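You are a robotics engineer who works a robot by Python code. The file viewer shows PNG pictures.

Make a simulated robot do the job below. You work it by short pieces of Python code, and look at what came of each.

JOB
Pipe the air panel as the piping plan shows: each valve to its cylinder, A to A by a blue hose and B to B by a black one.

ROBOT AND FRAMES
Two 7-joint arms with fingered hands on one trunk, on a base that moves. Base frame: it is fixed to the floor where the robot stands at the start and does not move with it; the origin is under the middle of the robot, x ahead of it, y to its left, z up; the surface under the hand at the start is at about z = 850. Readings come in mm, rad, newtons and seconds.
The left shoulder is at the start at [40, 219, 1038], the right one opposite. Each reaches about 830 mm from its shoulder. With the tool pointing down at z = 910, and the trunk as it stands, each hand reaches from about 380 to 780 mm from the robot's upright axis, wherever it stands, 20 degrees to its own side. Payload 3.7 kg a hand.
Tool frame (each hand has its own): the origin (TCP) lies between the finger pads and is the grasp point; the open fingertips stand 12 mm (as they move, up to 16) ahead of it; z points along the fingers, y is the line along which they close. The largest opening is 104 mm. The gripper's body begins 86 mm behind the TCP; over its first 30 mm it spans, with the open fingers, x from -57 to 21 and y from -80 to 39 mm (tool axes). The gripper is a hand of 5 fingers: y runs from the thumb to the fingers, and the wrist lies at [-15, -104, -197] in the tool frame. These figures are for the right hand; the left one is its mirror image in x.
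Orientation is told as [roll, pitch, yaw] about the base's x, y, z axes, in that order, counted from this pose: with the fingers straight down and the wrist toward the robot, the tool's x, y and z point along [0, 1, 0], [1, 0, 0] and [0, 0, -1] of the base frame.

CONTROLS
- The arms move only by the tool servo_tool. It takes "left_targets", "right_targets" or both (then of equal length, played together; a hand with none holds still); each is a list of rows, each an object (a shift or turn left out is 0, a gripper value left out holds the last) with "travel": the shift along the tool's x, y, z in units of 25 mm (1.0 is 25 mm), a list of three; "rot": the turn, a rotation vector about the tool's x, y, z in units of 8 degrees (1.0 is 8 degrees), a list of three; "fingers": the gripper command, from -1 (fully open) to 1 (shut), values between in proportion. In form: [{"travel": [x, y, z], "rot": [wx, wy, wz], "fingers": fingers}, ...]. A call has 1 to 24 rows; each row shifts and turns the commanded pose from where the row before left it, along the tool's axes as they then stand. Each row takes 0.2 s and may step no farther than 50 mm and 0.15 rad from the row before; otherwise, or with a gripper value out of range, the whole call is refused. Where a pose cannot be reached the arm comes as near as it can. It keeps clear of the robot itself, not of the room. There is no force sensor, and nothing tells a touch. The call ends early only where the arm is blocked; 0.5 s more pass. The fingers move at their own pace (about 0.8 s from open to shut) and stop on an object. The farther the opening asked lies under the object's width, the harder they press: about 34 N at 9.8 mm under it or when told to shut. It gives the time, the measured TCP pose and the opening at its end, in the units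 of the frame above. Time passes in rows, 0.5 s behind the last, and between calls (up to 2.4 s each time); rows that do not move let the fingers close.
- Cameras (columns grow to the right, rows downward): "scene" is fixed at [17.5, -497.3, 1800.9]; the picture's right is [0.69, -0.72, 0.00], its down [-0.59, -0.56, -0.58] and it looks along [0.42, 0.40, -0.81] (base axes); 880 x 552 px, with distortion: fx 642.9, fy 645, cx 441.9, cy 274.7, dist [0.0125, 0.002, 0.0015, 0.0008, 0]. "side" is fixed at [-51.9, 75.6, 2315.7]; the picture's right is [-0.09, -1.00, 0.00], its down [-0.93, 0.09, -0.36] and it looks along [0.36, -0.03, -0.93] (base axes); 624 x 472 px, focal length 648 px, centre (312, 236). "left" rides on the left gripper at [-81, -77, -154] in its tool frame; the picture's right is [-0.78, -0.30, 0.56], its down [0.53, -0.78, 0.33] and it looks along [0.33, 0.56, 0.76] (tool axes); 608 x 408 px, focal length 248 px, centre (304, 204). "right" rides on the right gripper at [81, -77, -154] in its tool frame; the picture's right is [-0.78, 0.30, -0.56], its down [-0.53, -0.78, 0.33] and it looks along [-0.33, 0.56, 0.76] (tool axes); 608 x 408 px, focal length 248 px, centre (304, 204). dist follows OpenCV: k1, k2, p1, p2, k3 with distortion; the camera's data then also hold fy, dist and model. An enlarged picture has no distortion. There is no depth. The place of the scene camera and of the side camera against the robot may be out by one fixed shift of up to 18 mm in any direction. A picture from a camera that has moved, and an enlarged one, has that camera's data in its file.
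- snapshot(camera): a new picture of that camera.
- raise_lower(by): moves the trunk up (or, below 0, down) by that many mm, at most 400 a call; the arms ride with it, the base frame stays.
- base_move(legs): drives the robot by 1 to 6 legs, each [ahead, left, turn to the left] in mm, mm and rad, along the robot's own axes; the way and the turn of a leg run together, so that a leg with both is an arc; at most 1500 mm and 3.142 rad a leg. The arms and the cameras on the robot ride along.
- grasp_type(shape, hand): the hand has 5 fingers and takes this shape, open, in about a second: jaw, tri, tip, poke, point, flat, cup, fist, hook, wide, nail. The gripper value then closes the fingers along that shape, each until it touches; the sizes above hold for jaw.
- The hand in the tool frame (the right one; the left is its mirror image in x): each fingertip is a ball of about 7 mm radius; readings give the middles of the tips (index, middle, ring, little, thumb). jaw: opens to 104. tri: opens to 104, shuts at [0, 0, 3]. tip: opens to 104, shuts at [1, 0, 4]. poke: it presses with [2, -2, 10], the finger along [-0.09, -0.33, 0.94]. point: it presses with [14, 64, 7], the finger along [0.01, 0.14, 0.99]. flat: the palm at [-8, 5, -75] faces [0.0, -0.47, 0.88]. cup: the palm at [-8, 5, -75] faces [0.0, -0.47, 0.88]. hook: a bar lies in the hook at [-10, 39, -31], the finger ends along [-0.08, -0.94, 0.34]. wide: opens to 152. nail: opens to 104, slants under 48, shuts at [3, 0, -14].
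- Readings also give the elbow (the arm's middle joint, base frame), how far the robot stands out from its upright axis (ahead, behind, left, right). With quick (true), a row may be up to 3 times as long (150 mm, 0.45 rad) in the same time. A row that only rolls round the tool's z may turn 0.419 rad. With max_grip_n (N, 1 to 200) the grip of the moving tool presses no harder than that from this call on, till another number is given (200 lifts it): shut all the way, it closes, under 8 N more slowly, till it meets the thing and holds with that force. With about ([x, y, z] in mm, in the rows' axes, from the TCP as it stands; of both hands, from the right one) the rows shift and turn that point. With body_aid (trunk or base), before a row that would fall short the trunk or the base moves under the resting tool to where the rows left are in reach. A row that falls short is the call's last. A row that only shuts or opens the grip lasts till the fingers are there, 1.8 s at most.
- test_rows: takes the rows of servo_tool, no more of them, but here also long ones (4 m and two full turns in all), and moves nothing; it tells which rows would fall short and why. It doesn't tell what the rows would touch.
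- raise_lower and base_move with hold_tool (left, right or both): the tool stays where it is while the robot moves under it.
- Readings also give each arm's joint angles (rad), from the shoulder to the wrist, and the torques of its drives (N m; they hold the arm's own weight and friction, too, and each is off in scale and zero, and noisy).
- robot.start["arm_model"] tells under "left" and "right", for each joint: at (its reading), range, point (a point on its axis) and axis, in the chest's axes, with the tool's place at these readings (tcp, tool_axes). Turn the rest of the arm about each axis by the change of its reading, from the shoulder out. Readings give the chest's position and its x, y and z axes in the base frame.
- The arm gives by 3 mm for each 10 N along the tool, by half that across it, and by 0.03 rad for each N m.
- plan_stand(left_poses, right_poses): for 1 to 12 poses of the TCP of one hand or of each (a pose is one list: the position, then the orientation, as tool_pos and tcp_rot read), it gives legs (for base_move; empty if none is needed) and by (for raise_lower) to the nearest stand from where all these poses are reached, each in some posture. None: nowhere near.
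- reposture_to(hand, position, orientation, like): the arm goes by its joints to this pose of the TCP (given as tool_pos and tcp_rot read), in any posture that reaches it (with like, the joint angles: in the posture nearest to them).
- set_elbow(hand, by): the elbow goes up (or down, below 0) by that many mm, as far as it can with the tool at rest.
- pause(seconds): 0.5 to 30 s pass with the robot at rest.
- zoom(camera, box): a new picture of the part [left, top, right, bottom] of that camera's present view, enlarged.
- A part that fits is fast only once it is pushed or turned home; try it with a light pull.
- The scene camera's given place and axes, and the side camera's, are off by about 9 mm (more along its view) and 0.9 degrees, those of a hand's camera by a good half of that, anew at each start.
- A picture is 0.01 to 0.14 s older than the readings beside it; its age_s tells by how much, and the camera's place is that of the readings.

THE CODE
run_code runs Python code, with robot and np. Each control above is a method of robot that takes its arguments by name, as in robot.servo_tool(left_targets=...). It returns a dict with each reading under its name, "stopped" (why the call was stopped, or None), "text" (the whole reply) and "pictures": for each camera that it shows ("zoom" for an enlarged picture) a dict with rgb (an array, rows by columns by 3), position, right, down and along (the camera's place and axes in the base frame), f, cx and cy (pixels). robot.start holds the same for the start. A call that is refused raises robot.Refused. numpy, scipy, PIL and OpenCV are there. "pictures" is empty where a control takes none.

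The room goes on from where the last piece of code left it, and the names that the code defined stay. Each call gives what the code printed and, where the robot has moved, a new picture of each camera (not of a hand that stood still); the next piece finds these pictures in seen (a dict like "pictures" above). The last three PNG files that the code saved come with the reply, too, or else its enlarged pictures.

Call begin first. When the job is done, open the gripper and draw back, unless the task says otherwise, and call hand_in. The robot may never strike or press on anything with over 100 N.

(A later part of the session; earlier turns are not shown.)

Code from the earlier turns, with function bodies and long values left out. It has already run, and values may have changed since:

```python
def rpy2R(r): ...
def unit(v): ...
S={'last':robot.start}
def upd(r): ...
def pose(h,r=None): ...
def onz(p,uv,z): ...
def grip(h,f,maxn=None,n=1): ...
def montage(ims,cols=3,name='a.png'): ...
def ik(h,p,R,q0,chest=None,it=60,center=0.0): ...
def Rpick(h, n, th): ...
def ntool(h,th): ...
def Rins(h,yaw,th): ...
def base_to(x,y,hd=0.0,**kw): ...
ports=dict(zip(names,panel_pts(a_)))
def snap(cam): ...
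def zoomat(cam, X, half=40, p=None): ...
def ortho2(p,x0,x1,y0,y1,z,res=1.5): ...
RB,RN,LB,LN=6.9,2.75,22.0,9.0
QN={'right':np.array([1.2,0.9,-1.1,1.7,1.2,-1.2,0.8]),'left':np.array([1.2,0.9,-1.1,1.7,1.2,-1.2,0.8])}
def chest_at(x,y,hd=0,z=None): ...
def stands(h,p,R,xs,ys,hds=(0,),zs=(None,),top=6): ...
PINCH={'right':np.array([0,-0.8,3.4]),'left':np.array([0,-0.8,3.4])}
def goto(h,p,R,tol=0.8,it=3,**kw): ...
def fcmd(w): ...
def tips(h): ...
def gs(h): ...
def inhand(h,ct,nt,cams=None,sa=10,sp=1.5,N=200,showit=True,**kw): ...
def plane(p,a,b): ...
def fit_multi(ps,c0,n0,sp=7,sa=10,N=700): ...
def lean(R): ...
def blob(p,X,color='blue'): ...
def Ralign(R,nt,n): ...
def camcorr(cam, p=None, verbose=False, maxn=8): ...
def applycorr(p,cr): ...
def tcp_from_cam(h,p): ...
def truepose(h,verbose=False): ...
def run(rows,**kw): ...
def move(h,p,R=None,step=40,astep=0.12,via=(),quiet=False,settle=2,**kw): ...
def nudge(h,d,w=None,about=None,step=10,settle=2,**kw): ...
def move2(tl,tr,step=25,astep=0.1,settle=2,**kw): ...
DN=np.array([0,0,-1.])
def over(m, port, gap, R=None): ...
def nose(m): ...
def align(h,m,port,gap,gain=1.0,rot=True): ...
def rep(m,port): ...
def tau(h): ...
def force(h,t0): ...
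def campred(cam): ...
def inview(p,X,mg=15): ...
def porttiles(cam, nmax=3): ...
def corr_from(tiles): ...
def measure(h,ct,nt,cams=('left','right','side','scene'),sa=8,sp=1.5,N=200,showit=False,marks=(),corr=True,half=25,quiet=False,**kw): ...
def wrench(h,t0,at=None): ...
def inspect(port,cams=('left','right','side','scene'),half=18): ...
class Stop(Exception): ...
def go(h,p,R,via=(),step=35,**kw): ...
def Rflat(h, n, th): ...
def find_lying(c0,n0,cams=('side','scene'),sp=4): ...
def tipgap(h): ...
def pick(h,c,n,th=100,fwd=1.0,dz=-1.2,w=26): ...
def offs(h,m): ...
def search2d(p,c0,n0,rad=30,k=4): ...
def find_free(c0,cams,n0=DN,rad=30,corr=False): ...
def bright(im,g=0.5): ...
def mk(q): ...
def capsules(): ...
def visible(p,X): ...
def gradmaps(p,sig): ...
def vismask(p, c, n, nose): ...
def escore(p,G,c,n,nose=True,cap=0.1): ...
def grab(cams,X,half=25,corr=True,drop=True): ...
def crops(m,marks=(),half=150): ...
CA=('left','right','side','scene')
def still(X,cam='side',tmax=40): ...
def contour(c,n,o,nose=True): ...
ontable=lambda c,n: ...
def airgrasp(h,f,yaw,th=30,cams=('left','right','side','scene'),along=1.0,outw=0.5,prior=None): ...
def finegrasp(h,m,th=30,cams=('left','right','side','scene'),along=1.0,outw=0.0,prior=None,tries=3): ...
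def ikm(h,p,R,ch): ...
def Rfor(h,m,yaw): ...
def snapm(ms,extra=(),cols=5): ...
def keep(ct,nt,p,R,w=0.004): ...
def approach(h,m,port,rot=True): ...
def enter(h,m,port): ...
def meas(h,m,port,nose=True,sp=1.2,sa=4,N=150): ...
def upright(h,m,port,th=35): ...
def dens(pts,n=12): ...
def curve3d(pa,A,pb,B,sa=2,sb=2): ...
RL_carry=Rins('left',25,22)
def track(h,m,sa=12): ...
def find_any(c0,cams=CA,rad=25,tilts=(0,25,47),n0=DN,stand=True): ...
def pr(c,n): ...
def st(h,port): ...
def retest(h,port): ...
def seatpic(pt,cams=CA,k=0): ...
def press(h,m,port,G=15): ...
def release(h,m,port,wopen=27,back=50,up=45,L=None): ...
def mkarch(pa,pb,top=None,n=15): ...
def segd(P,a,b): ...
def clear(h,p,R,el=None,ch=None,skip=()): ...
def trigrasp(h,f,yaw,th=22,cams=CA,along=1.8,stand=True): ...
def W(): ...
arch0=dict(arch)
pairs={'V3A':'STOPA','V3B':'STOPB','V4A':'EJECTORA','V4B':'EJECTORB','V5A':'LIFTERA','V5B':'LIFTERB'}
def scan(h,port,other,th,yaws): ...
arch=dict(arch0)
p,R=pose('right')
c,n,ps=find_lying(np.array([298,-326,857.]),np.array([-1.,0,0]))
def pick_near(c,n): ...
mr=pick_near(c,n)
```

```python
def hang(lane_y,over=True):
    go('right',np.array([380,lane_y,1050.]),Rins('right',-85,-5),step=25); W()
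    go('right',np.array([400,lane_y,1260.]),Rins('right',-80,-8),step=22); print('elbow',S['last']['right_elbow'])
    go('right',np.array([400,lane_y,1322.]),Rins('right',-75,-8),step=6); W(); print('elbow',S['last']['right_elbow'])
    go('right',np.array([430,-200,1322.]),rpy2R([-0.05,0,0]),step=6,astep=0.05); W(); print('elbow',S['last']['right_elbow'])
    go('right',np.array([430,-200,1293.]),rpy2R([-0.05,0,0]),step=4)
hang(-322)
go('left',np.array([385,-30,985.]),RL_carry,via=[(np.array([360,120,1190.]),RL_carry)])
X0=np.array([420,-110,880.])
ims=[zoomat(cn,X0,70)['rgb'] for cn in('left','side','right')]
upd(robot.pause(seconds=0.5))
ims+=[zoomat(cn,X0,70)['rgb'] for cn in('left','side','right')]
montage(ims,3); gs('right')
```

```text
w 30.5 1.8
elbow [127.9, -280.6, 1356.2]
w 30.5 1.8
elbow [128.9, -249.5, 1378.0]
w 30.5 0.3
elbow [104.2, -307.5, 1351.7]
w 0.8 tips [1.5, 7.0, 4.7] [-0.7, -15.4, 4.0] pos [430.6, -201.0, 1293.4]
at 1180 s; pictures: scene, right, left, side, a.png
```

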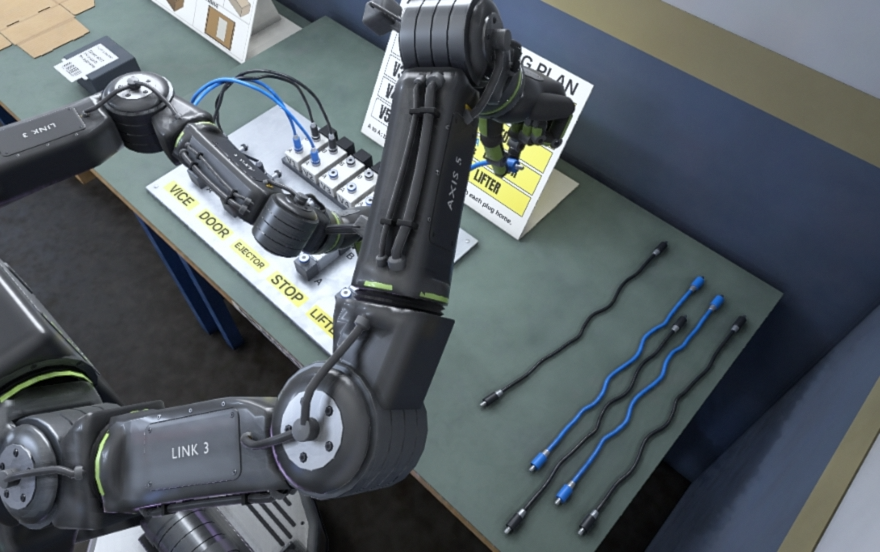

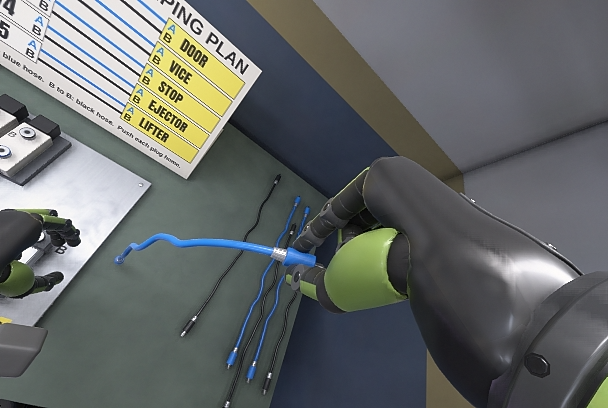

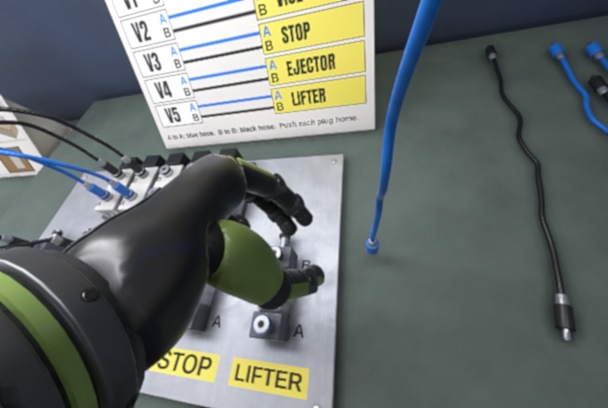

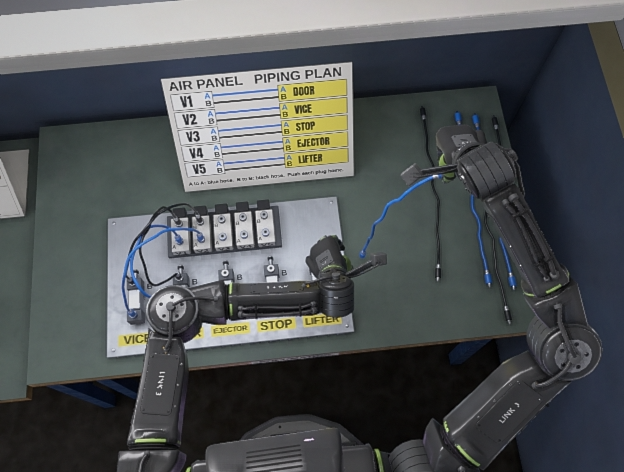

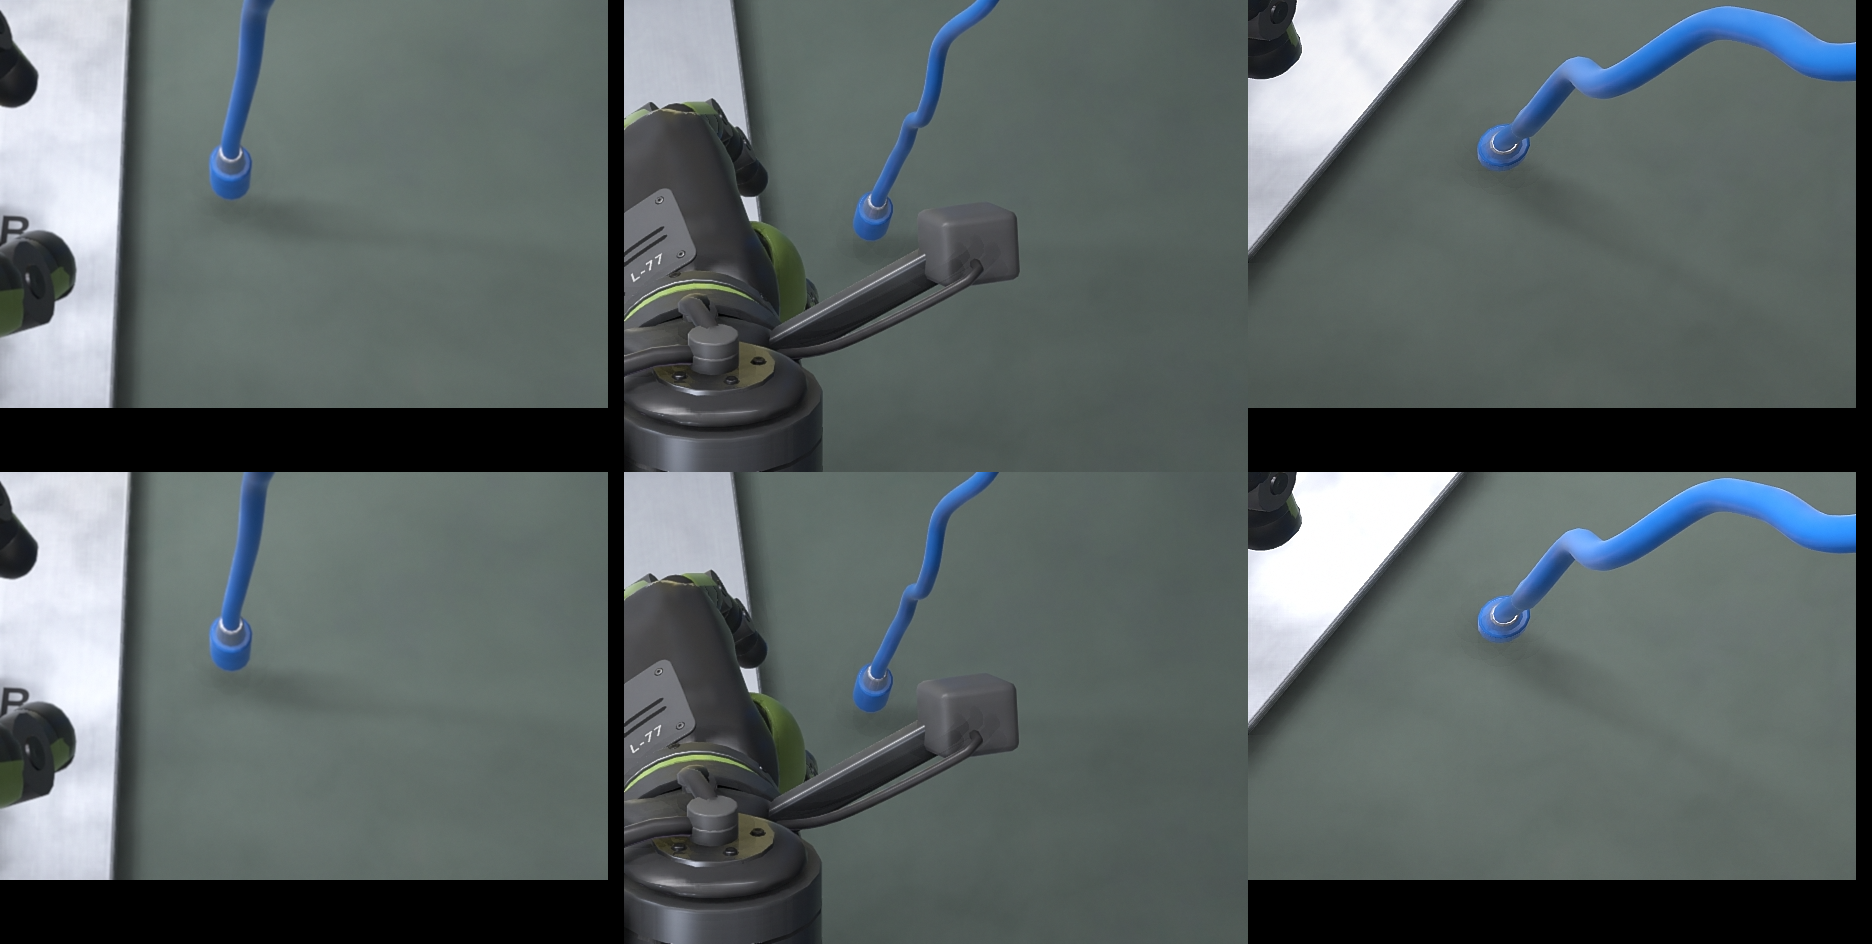

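```python
def stand(hH,c0,rad=22,tilts=(0,25),cams=CA,it=5):
    for k in range(it):
        f=find_any(c0,cams,rad=rad,tilts=tilts,stand=False); c0=f['c']; rad=12; zn=(f['c']+f['n']*(LB/2+LN))[2]
        if f['s']<0.22: snapm([f]); raise Stop('plug not found well')
        if f['tilt']>19: dz=max(2.5,31*(1-np.cos(np.radians(f['tilt'])))*1.1); tilts=(0,25,47) if f['tilt']>40 else (0,25)
        elif zn>851.8: dz=-(zn-849.5); tilts=(0,20)
        else: return f
        nudge(hH,np.array([0,0,dz]),step=2); upd(robot.pause(seconds=1.5)); c0=c0+[0,0,dz if dz<0 else 0.4*dz]
    snapm([f]); raise Stop('not standing')
nudge('right',np.array([0,-15,0.]),step=2)
go('left',np.array([395,-66,930.]),RL_carry,step=15)
f=stand('right',np.array([432,-103,876.])); snapm([f])
ml=trigrasp('left',f,yaw=25); snapm([ml],S['pre'],cols=4)
```

```text
free plug [428.9 -99.2 884.4] [ 0.026  0.018 -1.   ] 0.36 tilt 2 nose z 864.4
free plug [ 430.  -100.3  869. ] [ 0.027 -0.002 -1.   ] 0.34 tilt 2 nose z 849.1
t 1189.7 c [ 431.9 -100.5  868.3] n [ 0.028 -0.012 -1.   ] s [0.42, 0.34] np [0, 0] ct [-2.1  0.4  5.9] th 21.2 ny 0.01
t 1190.9 c [ 430.7 -101.   869.6] n [ 0.034 -0.012 -0.999] s [0.43, 0.28] np [0, 0] ct [0.1 0.7 4. ] th 21.0 ny 0.02
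t 1195.5 c [432.8 -99.5 869. ] n [-0.001 -0.223 -0.975] s [0.31, 0.4] np [0, 0] ct [0.8 3.2 4.3] th 10.7 ny -0.11
[[-9.1, 9.2, 4.7], [9.9, 8.1, 4.1], [-0.8, -11.5, 2.9]] 4.3
at 1196 s; pictures: scene, right, left, side, a.png
```

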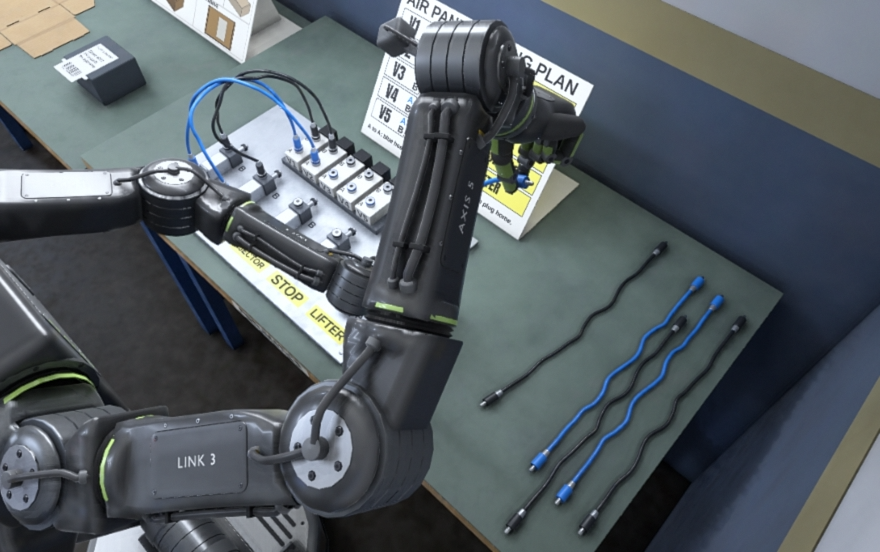

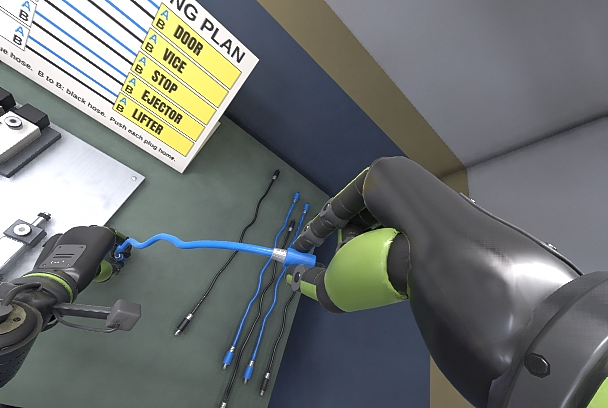

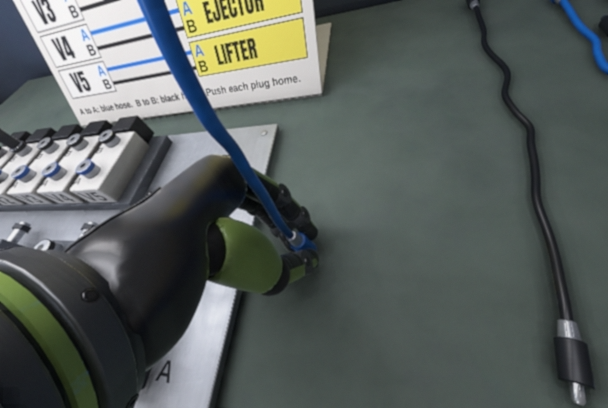

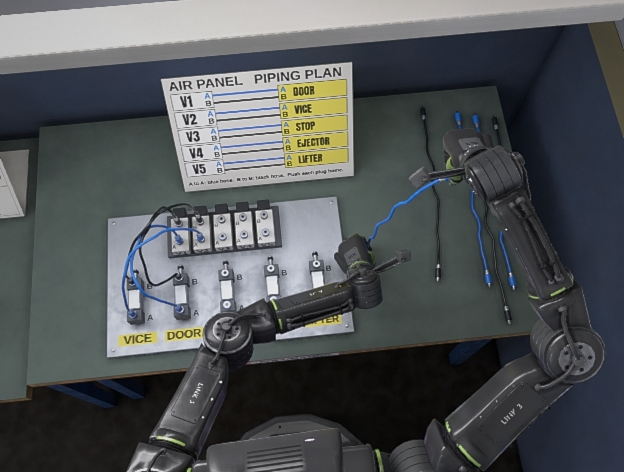

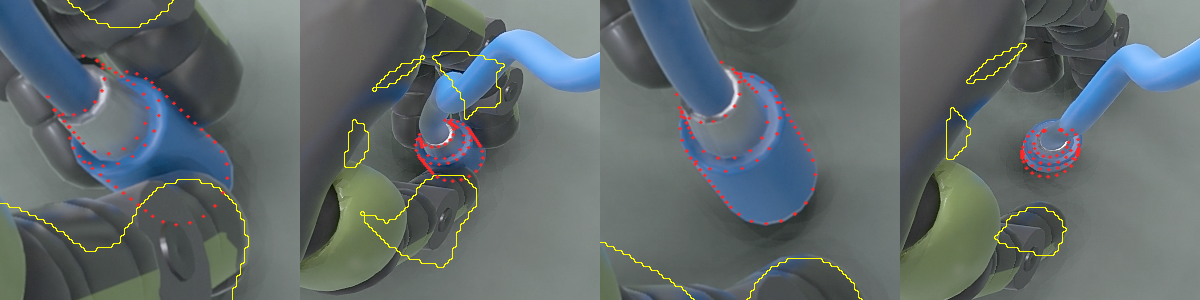

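```python
def swap():
    nudge('left',np.array([0,0,25.]),step=8)
    move2((np.array([420,-60,940.]),Rins('left',10,20)),(np.array([425,-230,1290.]),Rins('right',0,8)),step=20); W()
    move2((np.array([400,10,1030.]),Rins('left',-10,15)),(np.array([425,-260,1200.]),Rins('right',0,30)),step=20); W()
    move2((np.array([390,10,1110.]),Rins('left',-25,5)),(np.array([425,-270,1020.]),Rins('right',0,40)),step=20); W()
    move2((np.array([386,-5,1140.]),Rins('left',-25,0)),(np.array([425,-220,872.]),Rins('right',0,25)),step=18); W()
    grip('right',fcmd(30),maxn=25)
    p,R=pose('right'); go('right',p+[0,-45,70],Rins('right',0,25),step=12)
    upd(robot.grasp_type(shape='tri',hand='right')); grip('right',fcmd(32),maxn=30)
swap()
go('left',np.array([386,-21,1180.]),Rins('left',-25,0),step=5); upd(robot.pause(seconds=2)); W()
X0=np.array([430,-175,880.])
montage([zoomat(cn,X0,80)['rgb'] for cn in('left','side','right')],3)
```

```text
move2 err [ 1.7 -1.4 -0.9] [ 0.5  0.5 -1.9]
w 3.4 0.0
move2 err [-3.   1.3  2.3] [-1.8 -0.9  0.3]
w 4.7 0.0
move2 err [ 2.   1.9 -2.3] [ 2.7 -1.2  0.6]
w 4.7 0.0
move2 err [-0.8 -2.4  1.8] [-0.8 -3.3 -1.4]
w 4.9 0.1
w 5.0 30.1
at 1220 s; pictures: scene, right, left, side, a.png
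```

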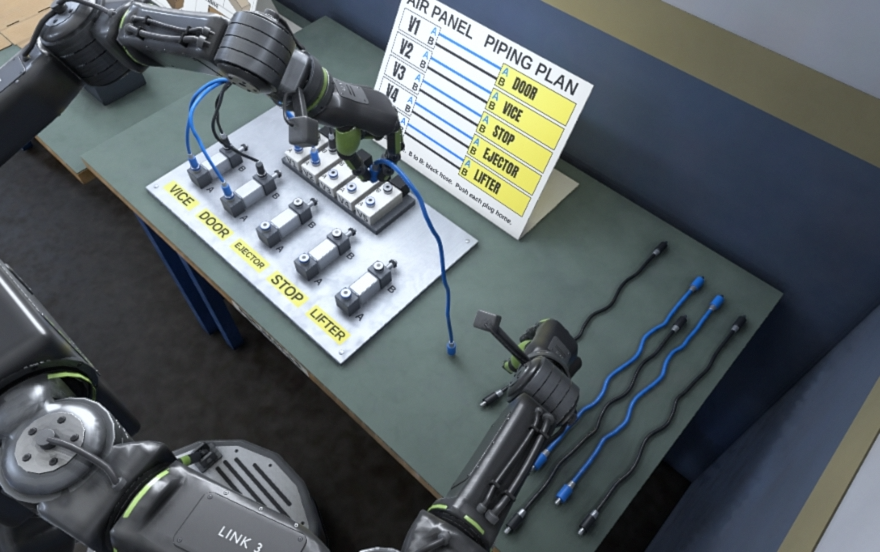

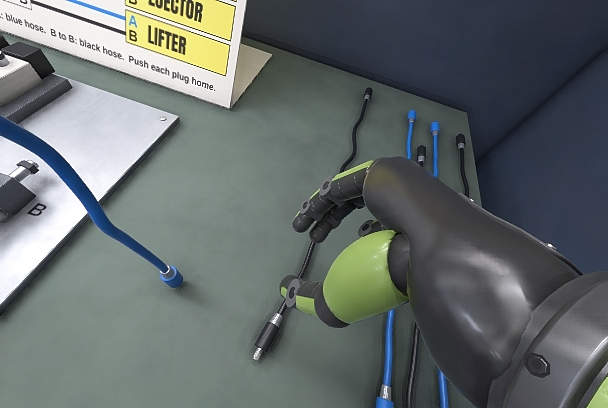

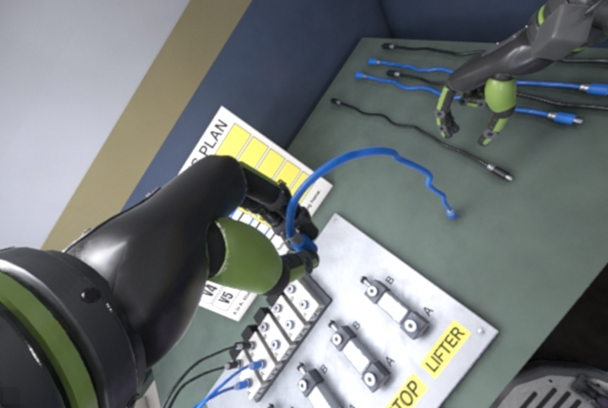

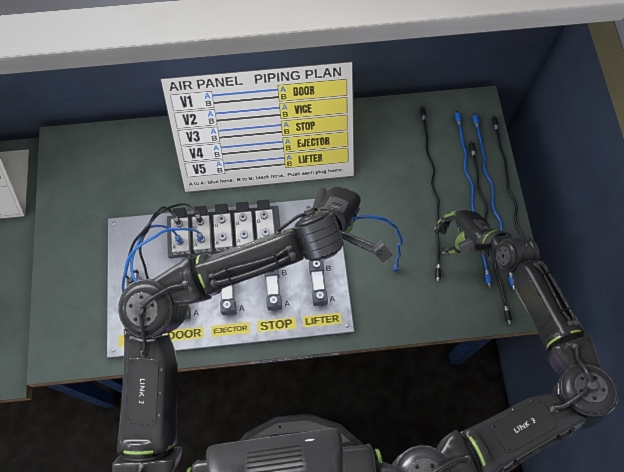

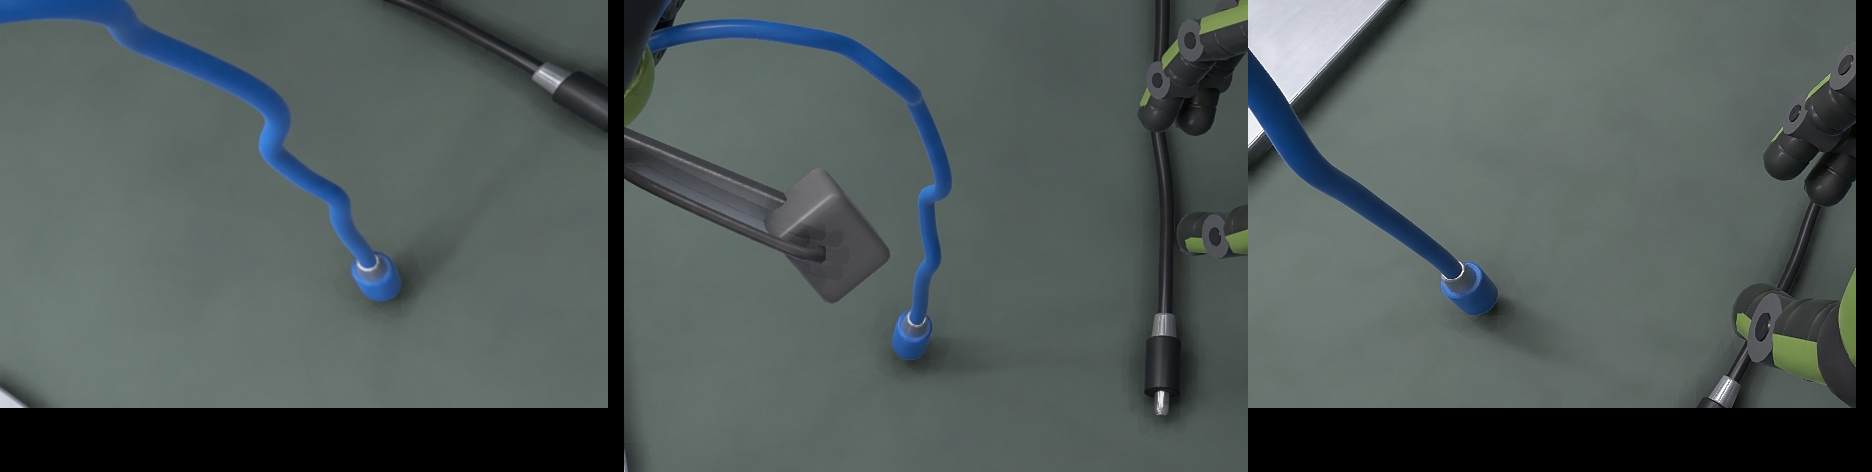

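```python
c0=onz(snap('side'),(396,268),870); print(c0)
go('right',np.array([c0[0]+5,c0[1]-50,925.]),Rins('right',5,22),step=15)
f=stand('left',c0,rad=16); snapm([f])
mr=trigrasp('right',f,yaw=5); snapm([mr],S['pre'],cols=4)
```

```text
[ 393.186 -160.94   870.   ]
free plug [ 392.7 -160.5  870.8] [ 0.002 -0.03  -1.   ] 0.31 tilt 2 nose z 850.8
t 1223.4 c [ 392.4 -160.4  870.3] n [-0.045 -0.012 -0.999] s [0.43, 0.22, 0.3] np [0, 0] ct [-2.  -1.6  6.5] th 21.4 ny -0.05
t 1224.3 c [ 393.5 -161.5  869.7] n [-0.028 -0.019 -0.999] s [0.24, 0.36, 0.23] np [0, 0] ct [1.7 2.  5.2] th 21.9 ny -0.03
Traceback (most recent call last):
  File "code155", line 4, in <module>
    mr=trigrasp('right',f,yaw=5); snapm([mr],S['pre'],cols=4)
  File "code140", line 7, in trigrasp
    if m['each'][0]<0.25: montage(crops(m),4); raise Stop('poor fit before closing')
                                               ^^^^^^^^^^^^^^^^^^^^^^^^^^^^^^^^^^^^^
Stop: poor fit before closing
at 1224 s; pictures: scene, right, side, a.png
```

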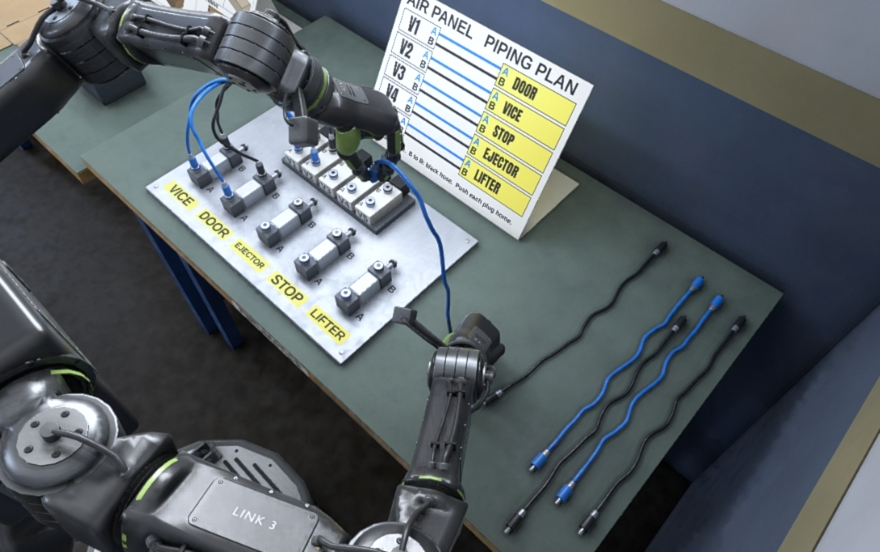

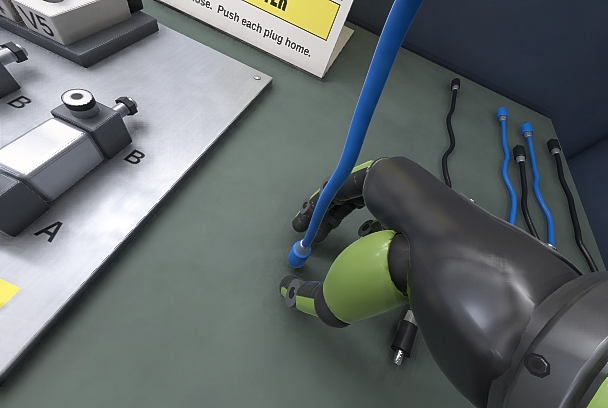

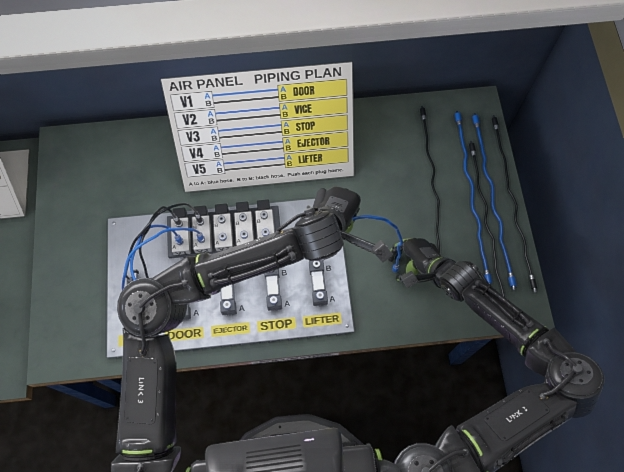

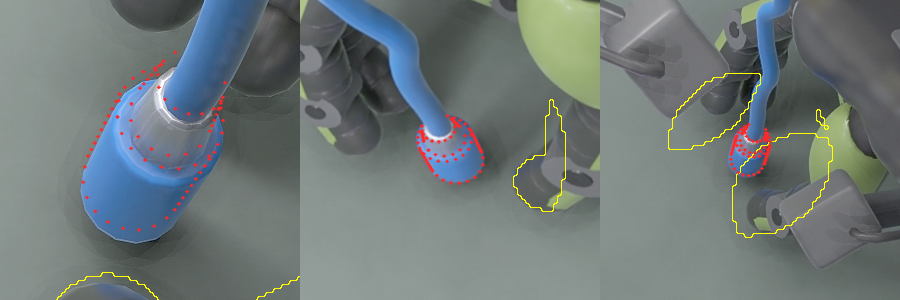

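```python
def trifinish(h,f,th=22,along=1.8):
    nt=ntool(h,th); out=unit(np.cross([0,1,0],nt))*(1 if h=='right' else -1); tg=np.array([0,0.5,3.5])+along*nt+0.5*out; pr=lambda c,n:3*ontable(c,n)
    for k in range(4):
        p,R=pose(h); m=measure(h,R.T@(f['c']-p),R.T@f['n'],cams=(h,),corr=False,sp=2,sa=7,N=450,prior=pr); f=m; d=m['ct']-tg
        if m['each'][0]<0.27: montage(crops(m),4); raise Stop('poor fit before closing')
        if (abs(d@nt)<1.5 and abs(d@out)<1.3 and abs(d[1])<2.2) or k==3: break
        nudge(h,m['R']@d*(1 if k==0 else 0.8),settle=3)
    S['pre']=crops(m)
    grip(h,fcmd(17),maxn=5); grip(h,1,maxn=5); grip(h,1,maxn=7); grip(h,1,maxn=10,n=2)
    m=measure(h,tg+[0,1,0],ntool(h,14),cams=(h,),corr=False,sp=1.5,sa=7,N=450,prior=pr); print(np.array(S['last'][h+'_fingertips'])[[0,1,4]].tolist(),S['last'][h+'_grip_width']); return m
def trigrasp(h,f,yaw,th=22,along=1.8):
    nt=ntool(h,th); out=unit(np.cross([0,1,0],nt))*(1 if h=='right' else -1)
    R=Ralign(Rins(h,yaw,th),nt,unit(f['n']+DN)); tg=np.array([0,0.5,3.5])+along*nt+0.5*out
    pp=f['c']-R@tg; go(h,pp,R,via=[(pp+lean(R)*20+[0,0,8],R)],step=12)
    return trifinish(h,f,th,along)
mr=trifinish('right',f); snapm([mr],S['pre'],cols=4)
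```

```text
t 1224.3 c [ 391.7 -161.9  870.1] n [-0.02 -0.02 -1.  ] s [0.44] np [0] ct [1.7 0.1 4.7] th 22.0 ny -0.02
t 1225.2 c [ 391.6 -160.3  870.2] n [ 0.016  0.002 -1.   ] s [0.44] np [0] ct [-0.5 -0.4  5.1] th 21.0 ny 0.02
t 1229.1 c [ 392.5 -163.3  869.4] n [-0.167  0.163 -0.972] s [0.37] np [0] ct [-3.7  0.3  4.7] th 10.7 ny -0.15
[[8.3, 5.0, 3.1], [-9.2, 10.1, 5.2], [-0.1, -12.3, 3.5]] 5.7
at 1230 s; pictures: scene, right, side, a.png
```

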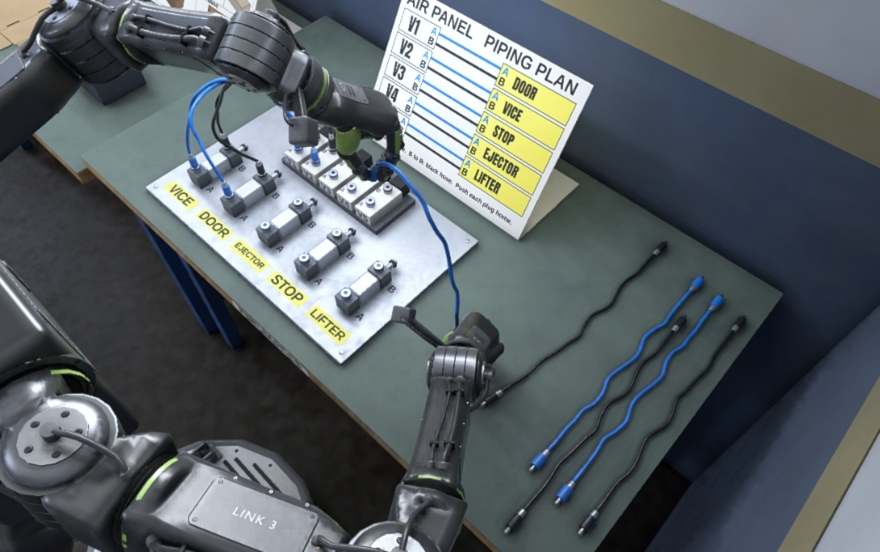

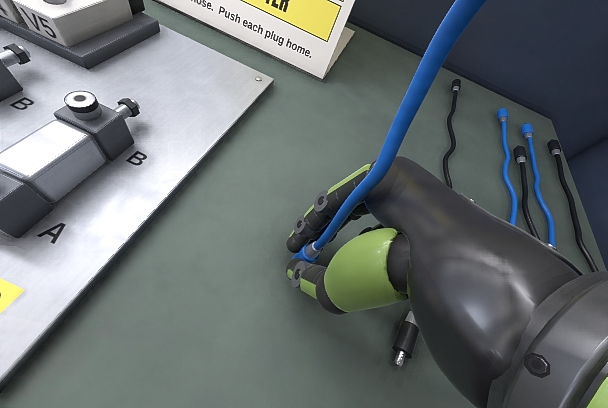

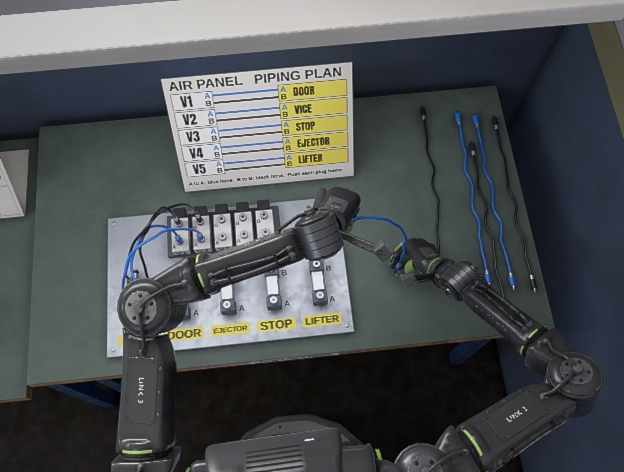

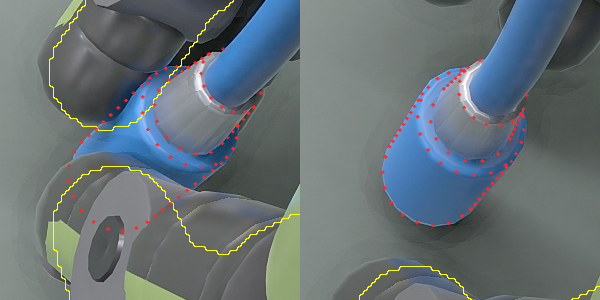

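```python
def trifinish(h,f,th=22,along=1.8,outw=1.3):
    nt=ntool(h,th); out=unit(np.cross([0,1,0],nt))*(1 if h=='right' else -1); tg=np.array([0,0.5,3.5])+along*nt+outw*out; pr=lambda c,n:3*ontable(c,n)
    for k in range(4):
        p,R=pose(h); m=measure(h,R.T@(f['c']-p),R.T@f['n'],cams=(h,),corr=False,sp=2,sa=7,N=450,prior=pr); f=m; d=m['ct']-tg
        if m['each'][0]<0.27: montage(crops(m),4); raise Stop('poor fit before closing')
        if (abs(d@nt)<1.5 and abs(d@out)<1.1 and abs(d[1])<2.2) or k==3: break
        nudge(h,m['R']@d*(1 if k==0 else 0.8),settle=3)
    S['pre']=crops(m); print('target',tg.round(1))
    grip(h,fcmd(17),maxn=5); grip(h,1,maxn=5); grip(h,1,maxn=7); grip(h,1,maxn=10,n=2)
    m=measure(h,tg+[0,1,0],ntool(h,14),cams=(h,),corr=False,sp=1.5,sa=7,N=450,prior=pr); print(np.array(S['last'][h+'_fingertips'])[[0,1,4]].tolist(),S['last'][h+'_grip_width']); return m
grip('right',fcmd(28),maxn=10); upd(robot.pause(seconds=2))
mr=trifinish('right',mr); snapm([mr],S['pre'],cols=4)
```

```text
t 1233.4 c [ 391.5 -163.   870.1] n [-0.031  0.018 -0.999] s [0.46] np [0] ct [-3.2 -0.7  4.2] th 19.8 ny -0.03
t 1234.4 c [ 390.3 -163.6  870.1] n [-0.027  0.016 -0.999] s [0.44] np [0] ct [0.4 0.2 6.2] th 19.9 ny -0.03
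target [0.5 0.5 5.7]
t 1238.0 c [ 392.4 -163.8  869.6] n [-0.122  0.166 -0.979] s [0.34] np [0] ct [-0.3  2.5  6.3] th 10.8 ny -0.11
[[9.3, 7.9, 3.8], [-8.4, 10.3, 3.6], [0.6, -9.6, 3.5]] 4.8
at 1238 s; pictures: scene, right, side, a.png
```

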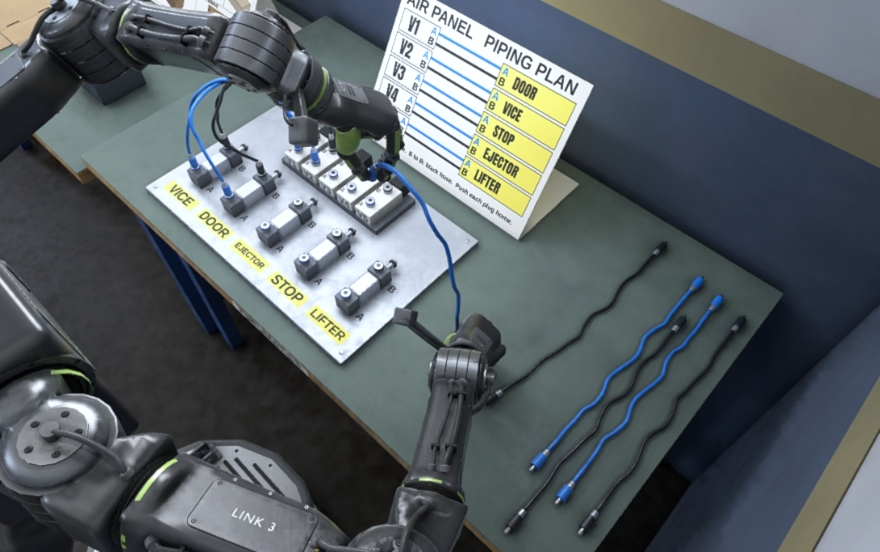

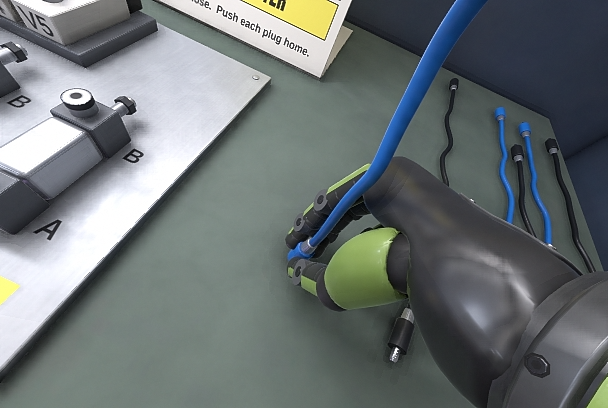

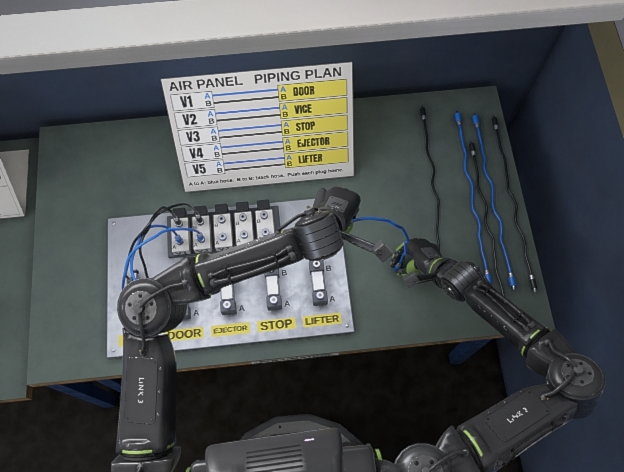

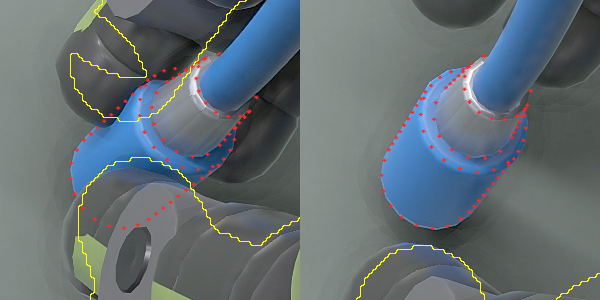

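```python
def plan(tl,tr,xs=(-140,-100,-60,-20),ys=(60,120,180,240),top=6):
    out=[]
    for x in xs:
        for y in ys:
            ch=chest_at(x,y,0,1185); r=[]
            for h,(port,yw) in(('left',tl),('right',tr)):
                R=Rins(h,yw,12); p=ports[port]+[0,0,16]
                q,e,m,el=ik(h,p,R,QN[h],ch,it=40,center=0.4); cl=clear(h,p,R,el=el)[0][0]; r.append((round(m,2) if e<2 else -1,el.round().tolist(),cl))
            out.append((min(r[0][0],r[1][0]),x,y,r))
    out.sort(key=lambda o:-o[0])
    for o in out[:top]: print(o)
plan(('STOPA',50),('V3A',50),top=10)
```

```text
(0.04, -20, 180, [(0.04, [333.0, 350.0, 1167.0], (36, 'fore', 'V1A')), (0.72, [304.0, -118.0, 1070.0], (10, 'index', 'V2B'))])
(0.02, -20, 240, [(0.02, [318.0, 358.0, 1155.0], (31, 'fore', 'V1A')), (0.87, [285.0, -104.0, 1066.0], (10, 'index', 'V2B'))])
(0.01, -60, 180, [(0.01, [292.0, 367.0, 1141.0], (38, 'fore', 'V1A')), (0.63, [271.0, -93.0, 1074.0], (10, 'index', 'V2B'))])
(0.01, -20, 120, [(0.01, [336.0, 350.0, 1161.0], (30, 'fore', 'V1A')), (0.55, [316.0, -127.0, 1076.0], (10, 'index', 'V2B'))])
(0.0, -140, 120, [(0.0, [199.0, 375.0, 1086.0], (96, 'fore', 'V1A')), (0.07, [194.0, 15.0, 1151.0], (10, 'index', 'V2B'))])
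(0.0, -140, 180, [(0.0, [200.0, 376.0, 1087.0], (95, 'fore', 'V1A')), (0.36, [205.0, -10.0, 1105.0], (10, 'index', 'V2B'))])
(0.0, -140, 240, [(0.0, [185.0, 373.0, 1077.0], (107, 'fore', 'V1A')), (0.53, [202.0, -1.0, 1092.0], (10, 'index', 'V2B'))])
(0.0, -100, 120, [(0.0, [247.0, 376.0, 1115.0], (61, 'fore', 'V1A')), (0.36, [242.0, -65.0, 1094.0], (10, 'index', 'V2B'))])
(0.0, -100, 180, [(0.0, [249.0, 376.0, 1116.0], (61, 'fore', 'V1A')), (0.53, [239.0, -60.0, 1083.0], (10, 'index', 'V2B'))])
(0.0, -60, 120, [(0.0, [293.0, 367.0, 1139.0], (36, 'fore', 'V1A')), (0.47, [280.0, -102.0, 1082.0], (10, 'index', 'V2B'))])
at 1238 s; pictures: none, as the robot has not moved
```

```python
print([(j['range']) for j in robot.start['arm_model']['left']['joints']] if 'joints' in robot.start['arm_model']['left'] else robot.start['arm_model']['left'])
def scanarm(h,port,yaws,xs,ys,th=12,z=1185,hd=0):
    for yw in yaws:
        R=Rins(h,yw,th); p=ports[port]+[0,0,16]; res=[]
        for x in xs:
            for y in ys:
                q,e,m,el=ik(h,p,R,QN[h],chest_at(x,y,hd,z),it=40,center=0.4)
                if e<2: res.append((round(m,2),x,y,q.round(2).tolist(),el.round().tolist()))
        res.sort(key=lambda o:-o[0]); print(port,yw,res[0] if res else None,[r[:3] for r in res[1:5]])
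scanarm('left','STOPA',(0,20,35,50,70),(-180,-120,-60),(-20,60,140,220))
scanarm('left','STOPB',(0,20,50,70,100),(-180,-120,-60),(-20,60,140,220))
```

```text
{'at': [1.93505, 0.25499, -1.06954, 1.49557, 1.24355, -1.95896, 1.10759], 'range': [[-1.15192, 2.96706], [-0.40143, 2.56563], [-2.56563, 2.56563], [0.03491, 2.51327], [-2.86234, 2.86234], [-2.00713, 2.00713], [-3.00197, 3.00197]], 'point': [[39.3, 152.3, 0.4], [39.3, 220.8, 0.3], [125.3, 244.9, 33.1], [326.7, 284.1, 120.3], [354.4, 213.0, 178.2], [374.9, 48.5, 288.4], [408.0, 48.4, 244.5]], 'axis': [[0.0, -1.0, 0.0016], [-0.3569, 0.0015, 0.9341], [-0.9039, -0.2529, -0.345], [0.4263, -0.4662, -0.7752], [-0.1031, 0.8263, -0.5536], [-0.714, -0.449, -0.5372], [-0.602, 0.0019, 0.7985]], 'slides': [False, False, False, False, False, False, False], 'tcp': [479.4, 33.0, 91.3], 'tool_axes': [[-0.0008, 1.0, -0.0029], [1.0, 0.0008, 0.0002], [0.0003, -0.0029, -1.0]]}
STOPA 0 (0.62, -180, 60, [1.07, 0.6, -1.2, 1.9, 0.67, -1.34, 1.26], [102.0, 444.0, 1061.0]) [(0.6, -180, 140), (0.57, -180, -20), (0.54, -180, 220), (0.48, -120, 140)]
STOPA 20 (0.51, -180, -20, [1.02, 0.73, -1.15, 1.98, 0.59, -1.5, 1.51], [76.0, 398.0, 1063.0]) [(0.4, -180, 60), (0.35, -180, 140), (0.34, -180, 220), (0.3, -120, -20)]
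STOPA 35 (0.31, -180, -20, [1.06, 0.64, -1.2, 1.96, 0.53, -1.7, 1.77], [94.0, 376.0, 1062.0]) [(0.22, -180, 60), (0.19, -180, 220), (0.19, -120, -20), (0.18, -180, 140)]
STOPA 50 (0.13, -180, -20, [1.11, 0.56, -1.25, 1.89, 0.53, -1.88, 2.01], [112.0, 352.0, 1065.0]) [(0.07, -180, 220), (0.06, -180, 60), (0.04, -180, 140), (0.02, -120, -20)]
STOPA 70 (0.0, -120, 60, [1.45, 0.25, -1.69, 1.82, 1.02, -2.01, 2.81], [229.0, 340.0, 1146.0]) [(0.0, -120, 140)]
STOPB 0 (0.84, -180, -20, [1.07, 0.67, -1.09, 1.62, 0.83, -1.16, 0.94], [92.0, 384.0, 1069.0]) [(0.78, -180, 60), (0.68, -180, 140), (0.68, -120, 60), (0.63, -120, -20)]
STOPB 20 (0.63, -180, -20, [1.08, 0.61, -1.12, 1.66, 0.62, -1.38, 1.35], [103.0, 367.0, 1066.0]) [(0.55, -180, 60), (0.53, -120, -20), (0.52, -180, 140), (0.43, -120, 60)]
STOPB 50 (0.27, -180, -20, [1.12, 0.44, -1.16, 1.57, 0.47, -1.74, 1.82], [128.0, 319.0, 1063.0]) [(0.22, -180, 140), (0.21, -180, 60), (0.15, -120, -20), (0.12, -180, 220)]
STOPB 70 (0.09, -180, 140, [1.21, -0.17, -1.19, 0.95, 0.36, -1.92, 2.15], [152.0, 289.0, 1083.0]) [(0.07, -180, -20), (0.05, -180, 60), (0.0, -120, 220), (0.0, -60, 60)]
STOPB 100 None []
at 1238 s; pictures: none, as the robot has not moved
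```

```python
nudge('right',np.array([0,0,25.]),step=8)
move2((np.array([350,50,1130.]),Rins('left',0,12)),(np.array([440,-130,1020.]),Rins('right',15,18)),step=20); W()
base_to(-110,190)
RRi=Rfor('right',mr,48)
move2((np.array([305,195,1010.]),Rins('left',15,25)),(np.array([485,140,1000.]),RRi),step=20); W()
mr=measure('right',mr['ct'],mr['nt'],cams=CA,sp=1.5,sa=6,N=300); RRi=Rfor('right',mr,48)
print(clear('left',*pose('left'),el=S['last']['left_elbow']),clear('right',ports['V3A']+[0,0,11]-RRi@mr['ct'],RRi))
go('right',ports['V3A']+[0,0,42]-RRi@mr['ct'],RRi,via=[(ports['V3A']+[0,-25,55],RRi)],step=12)
mr=measure('right',mr['ct'],mr['nt'],cams=CA,sp=1.5,sa=5,N=300); snapm([mr]); W()
```

```text
move2 err [ 0.5 -0.6  1.8] [-0.3 -1.   0.3]
w 4.9 1.3
base [-113.3, 187.2, -0.001]
move2 err [-1.2  2.7 -1. ] [-1.7  1.7 -1.3]
w 5.5 0.0
t 1249.8 c [489.  141.3 995.2] n [-0.234  0.043 -0.971] s [0.24, 0.17, 0.21] np [6, 10] ct [-1.   3.   5.2] th -0.9 ny -0.23
([(79, 'knuck', 'V1B'), (81, 'knuck', 'V1A'), (82, 'ring', 'V1B'), (91, 'ring', 'V1A')], array([ 211.,  549., 1166.])) ([(15, 'index', 'V2A'), (25, 'index', 'V2B'), (26, 'middle', 'V2B'), (28, 'knuck', 'V2A')], array([ 227., -119., 1128.]))
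t 1258.2 c [494.  235.6 952.9] n [-0.12   0.049 -0.992] s [0.22] np [3] ct [-1.4  4.1  4.4] th -8.2 ny -0.27
w 5.6 0.0
at 1258 s; pictures: scene, right, left, side, a.png
```

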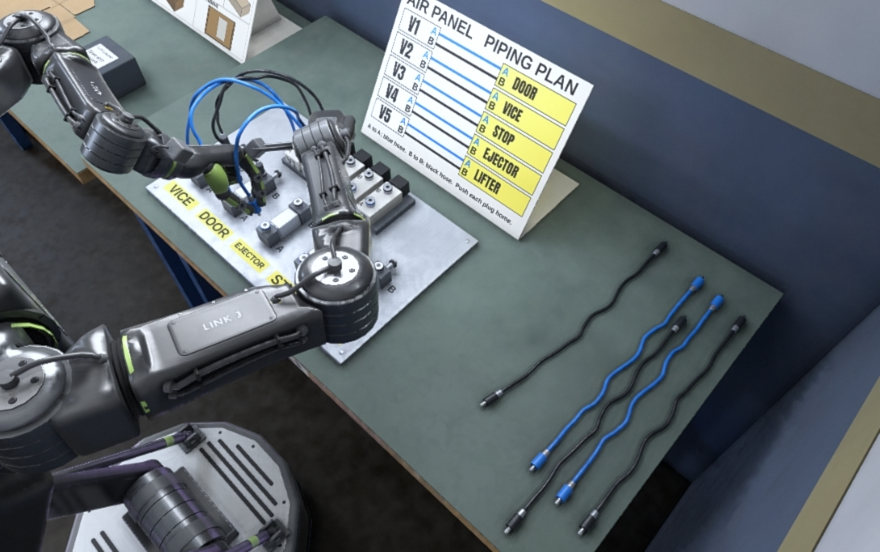

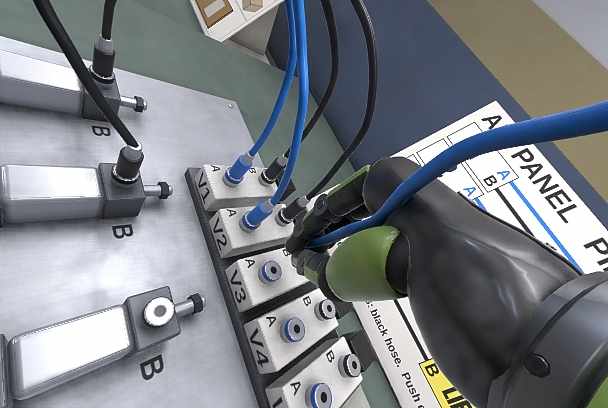

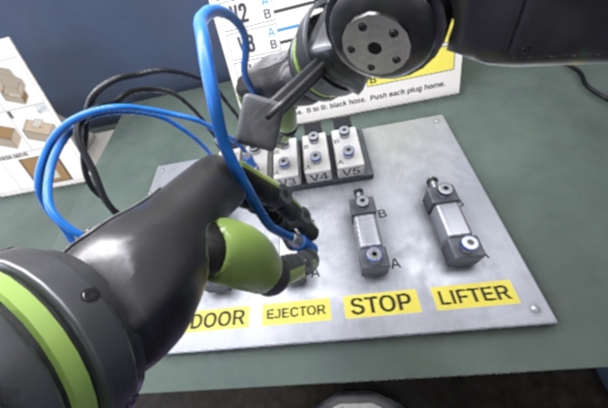

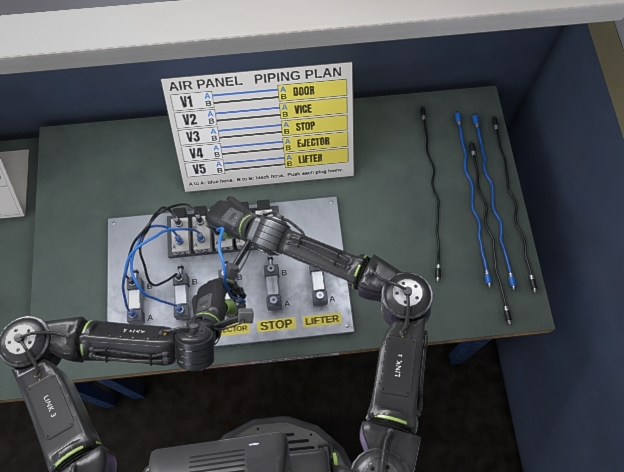

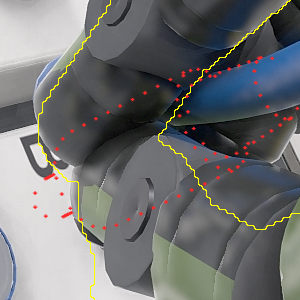

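```python
nudge('right',np.array([0,-10,35.]),step=8)
p,R=pose('right'); go('right',p+[0,-30,0],Rins('right',35,15),step=10)
print(S['last']['right_fingertips'])
p,R=pose('right'); X0=p+[0,0,-15]
montage([bright(zoomat(cn,X0,45)['rgb'],0.7) for cn in CA],2)
```

```text
[[7.9, 3.7, 3.1], [-9.3, 3.3, 3.0], [-24.7, -5.7, -62.5], [-35.8, -7.5, -69.9], [-0.1, -2.5, 1.3]]
at 1261 s; pictures: scene, right, side, a.png
```

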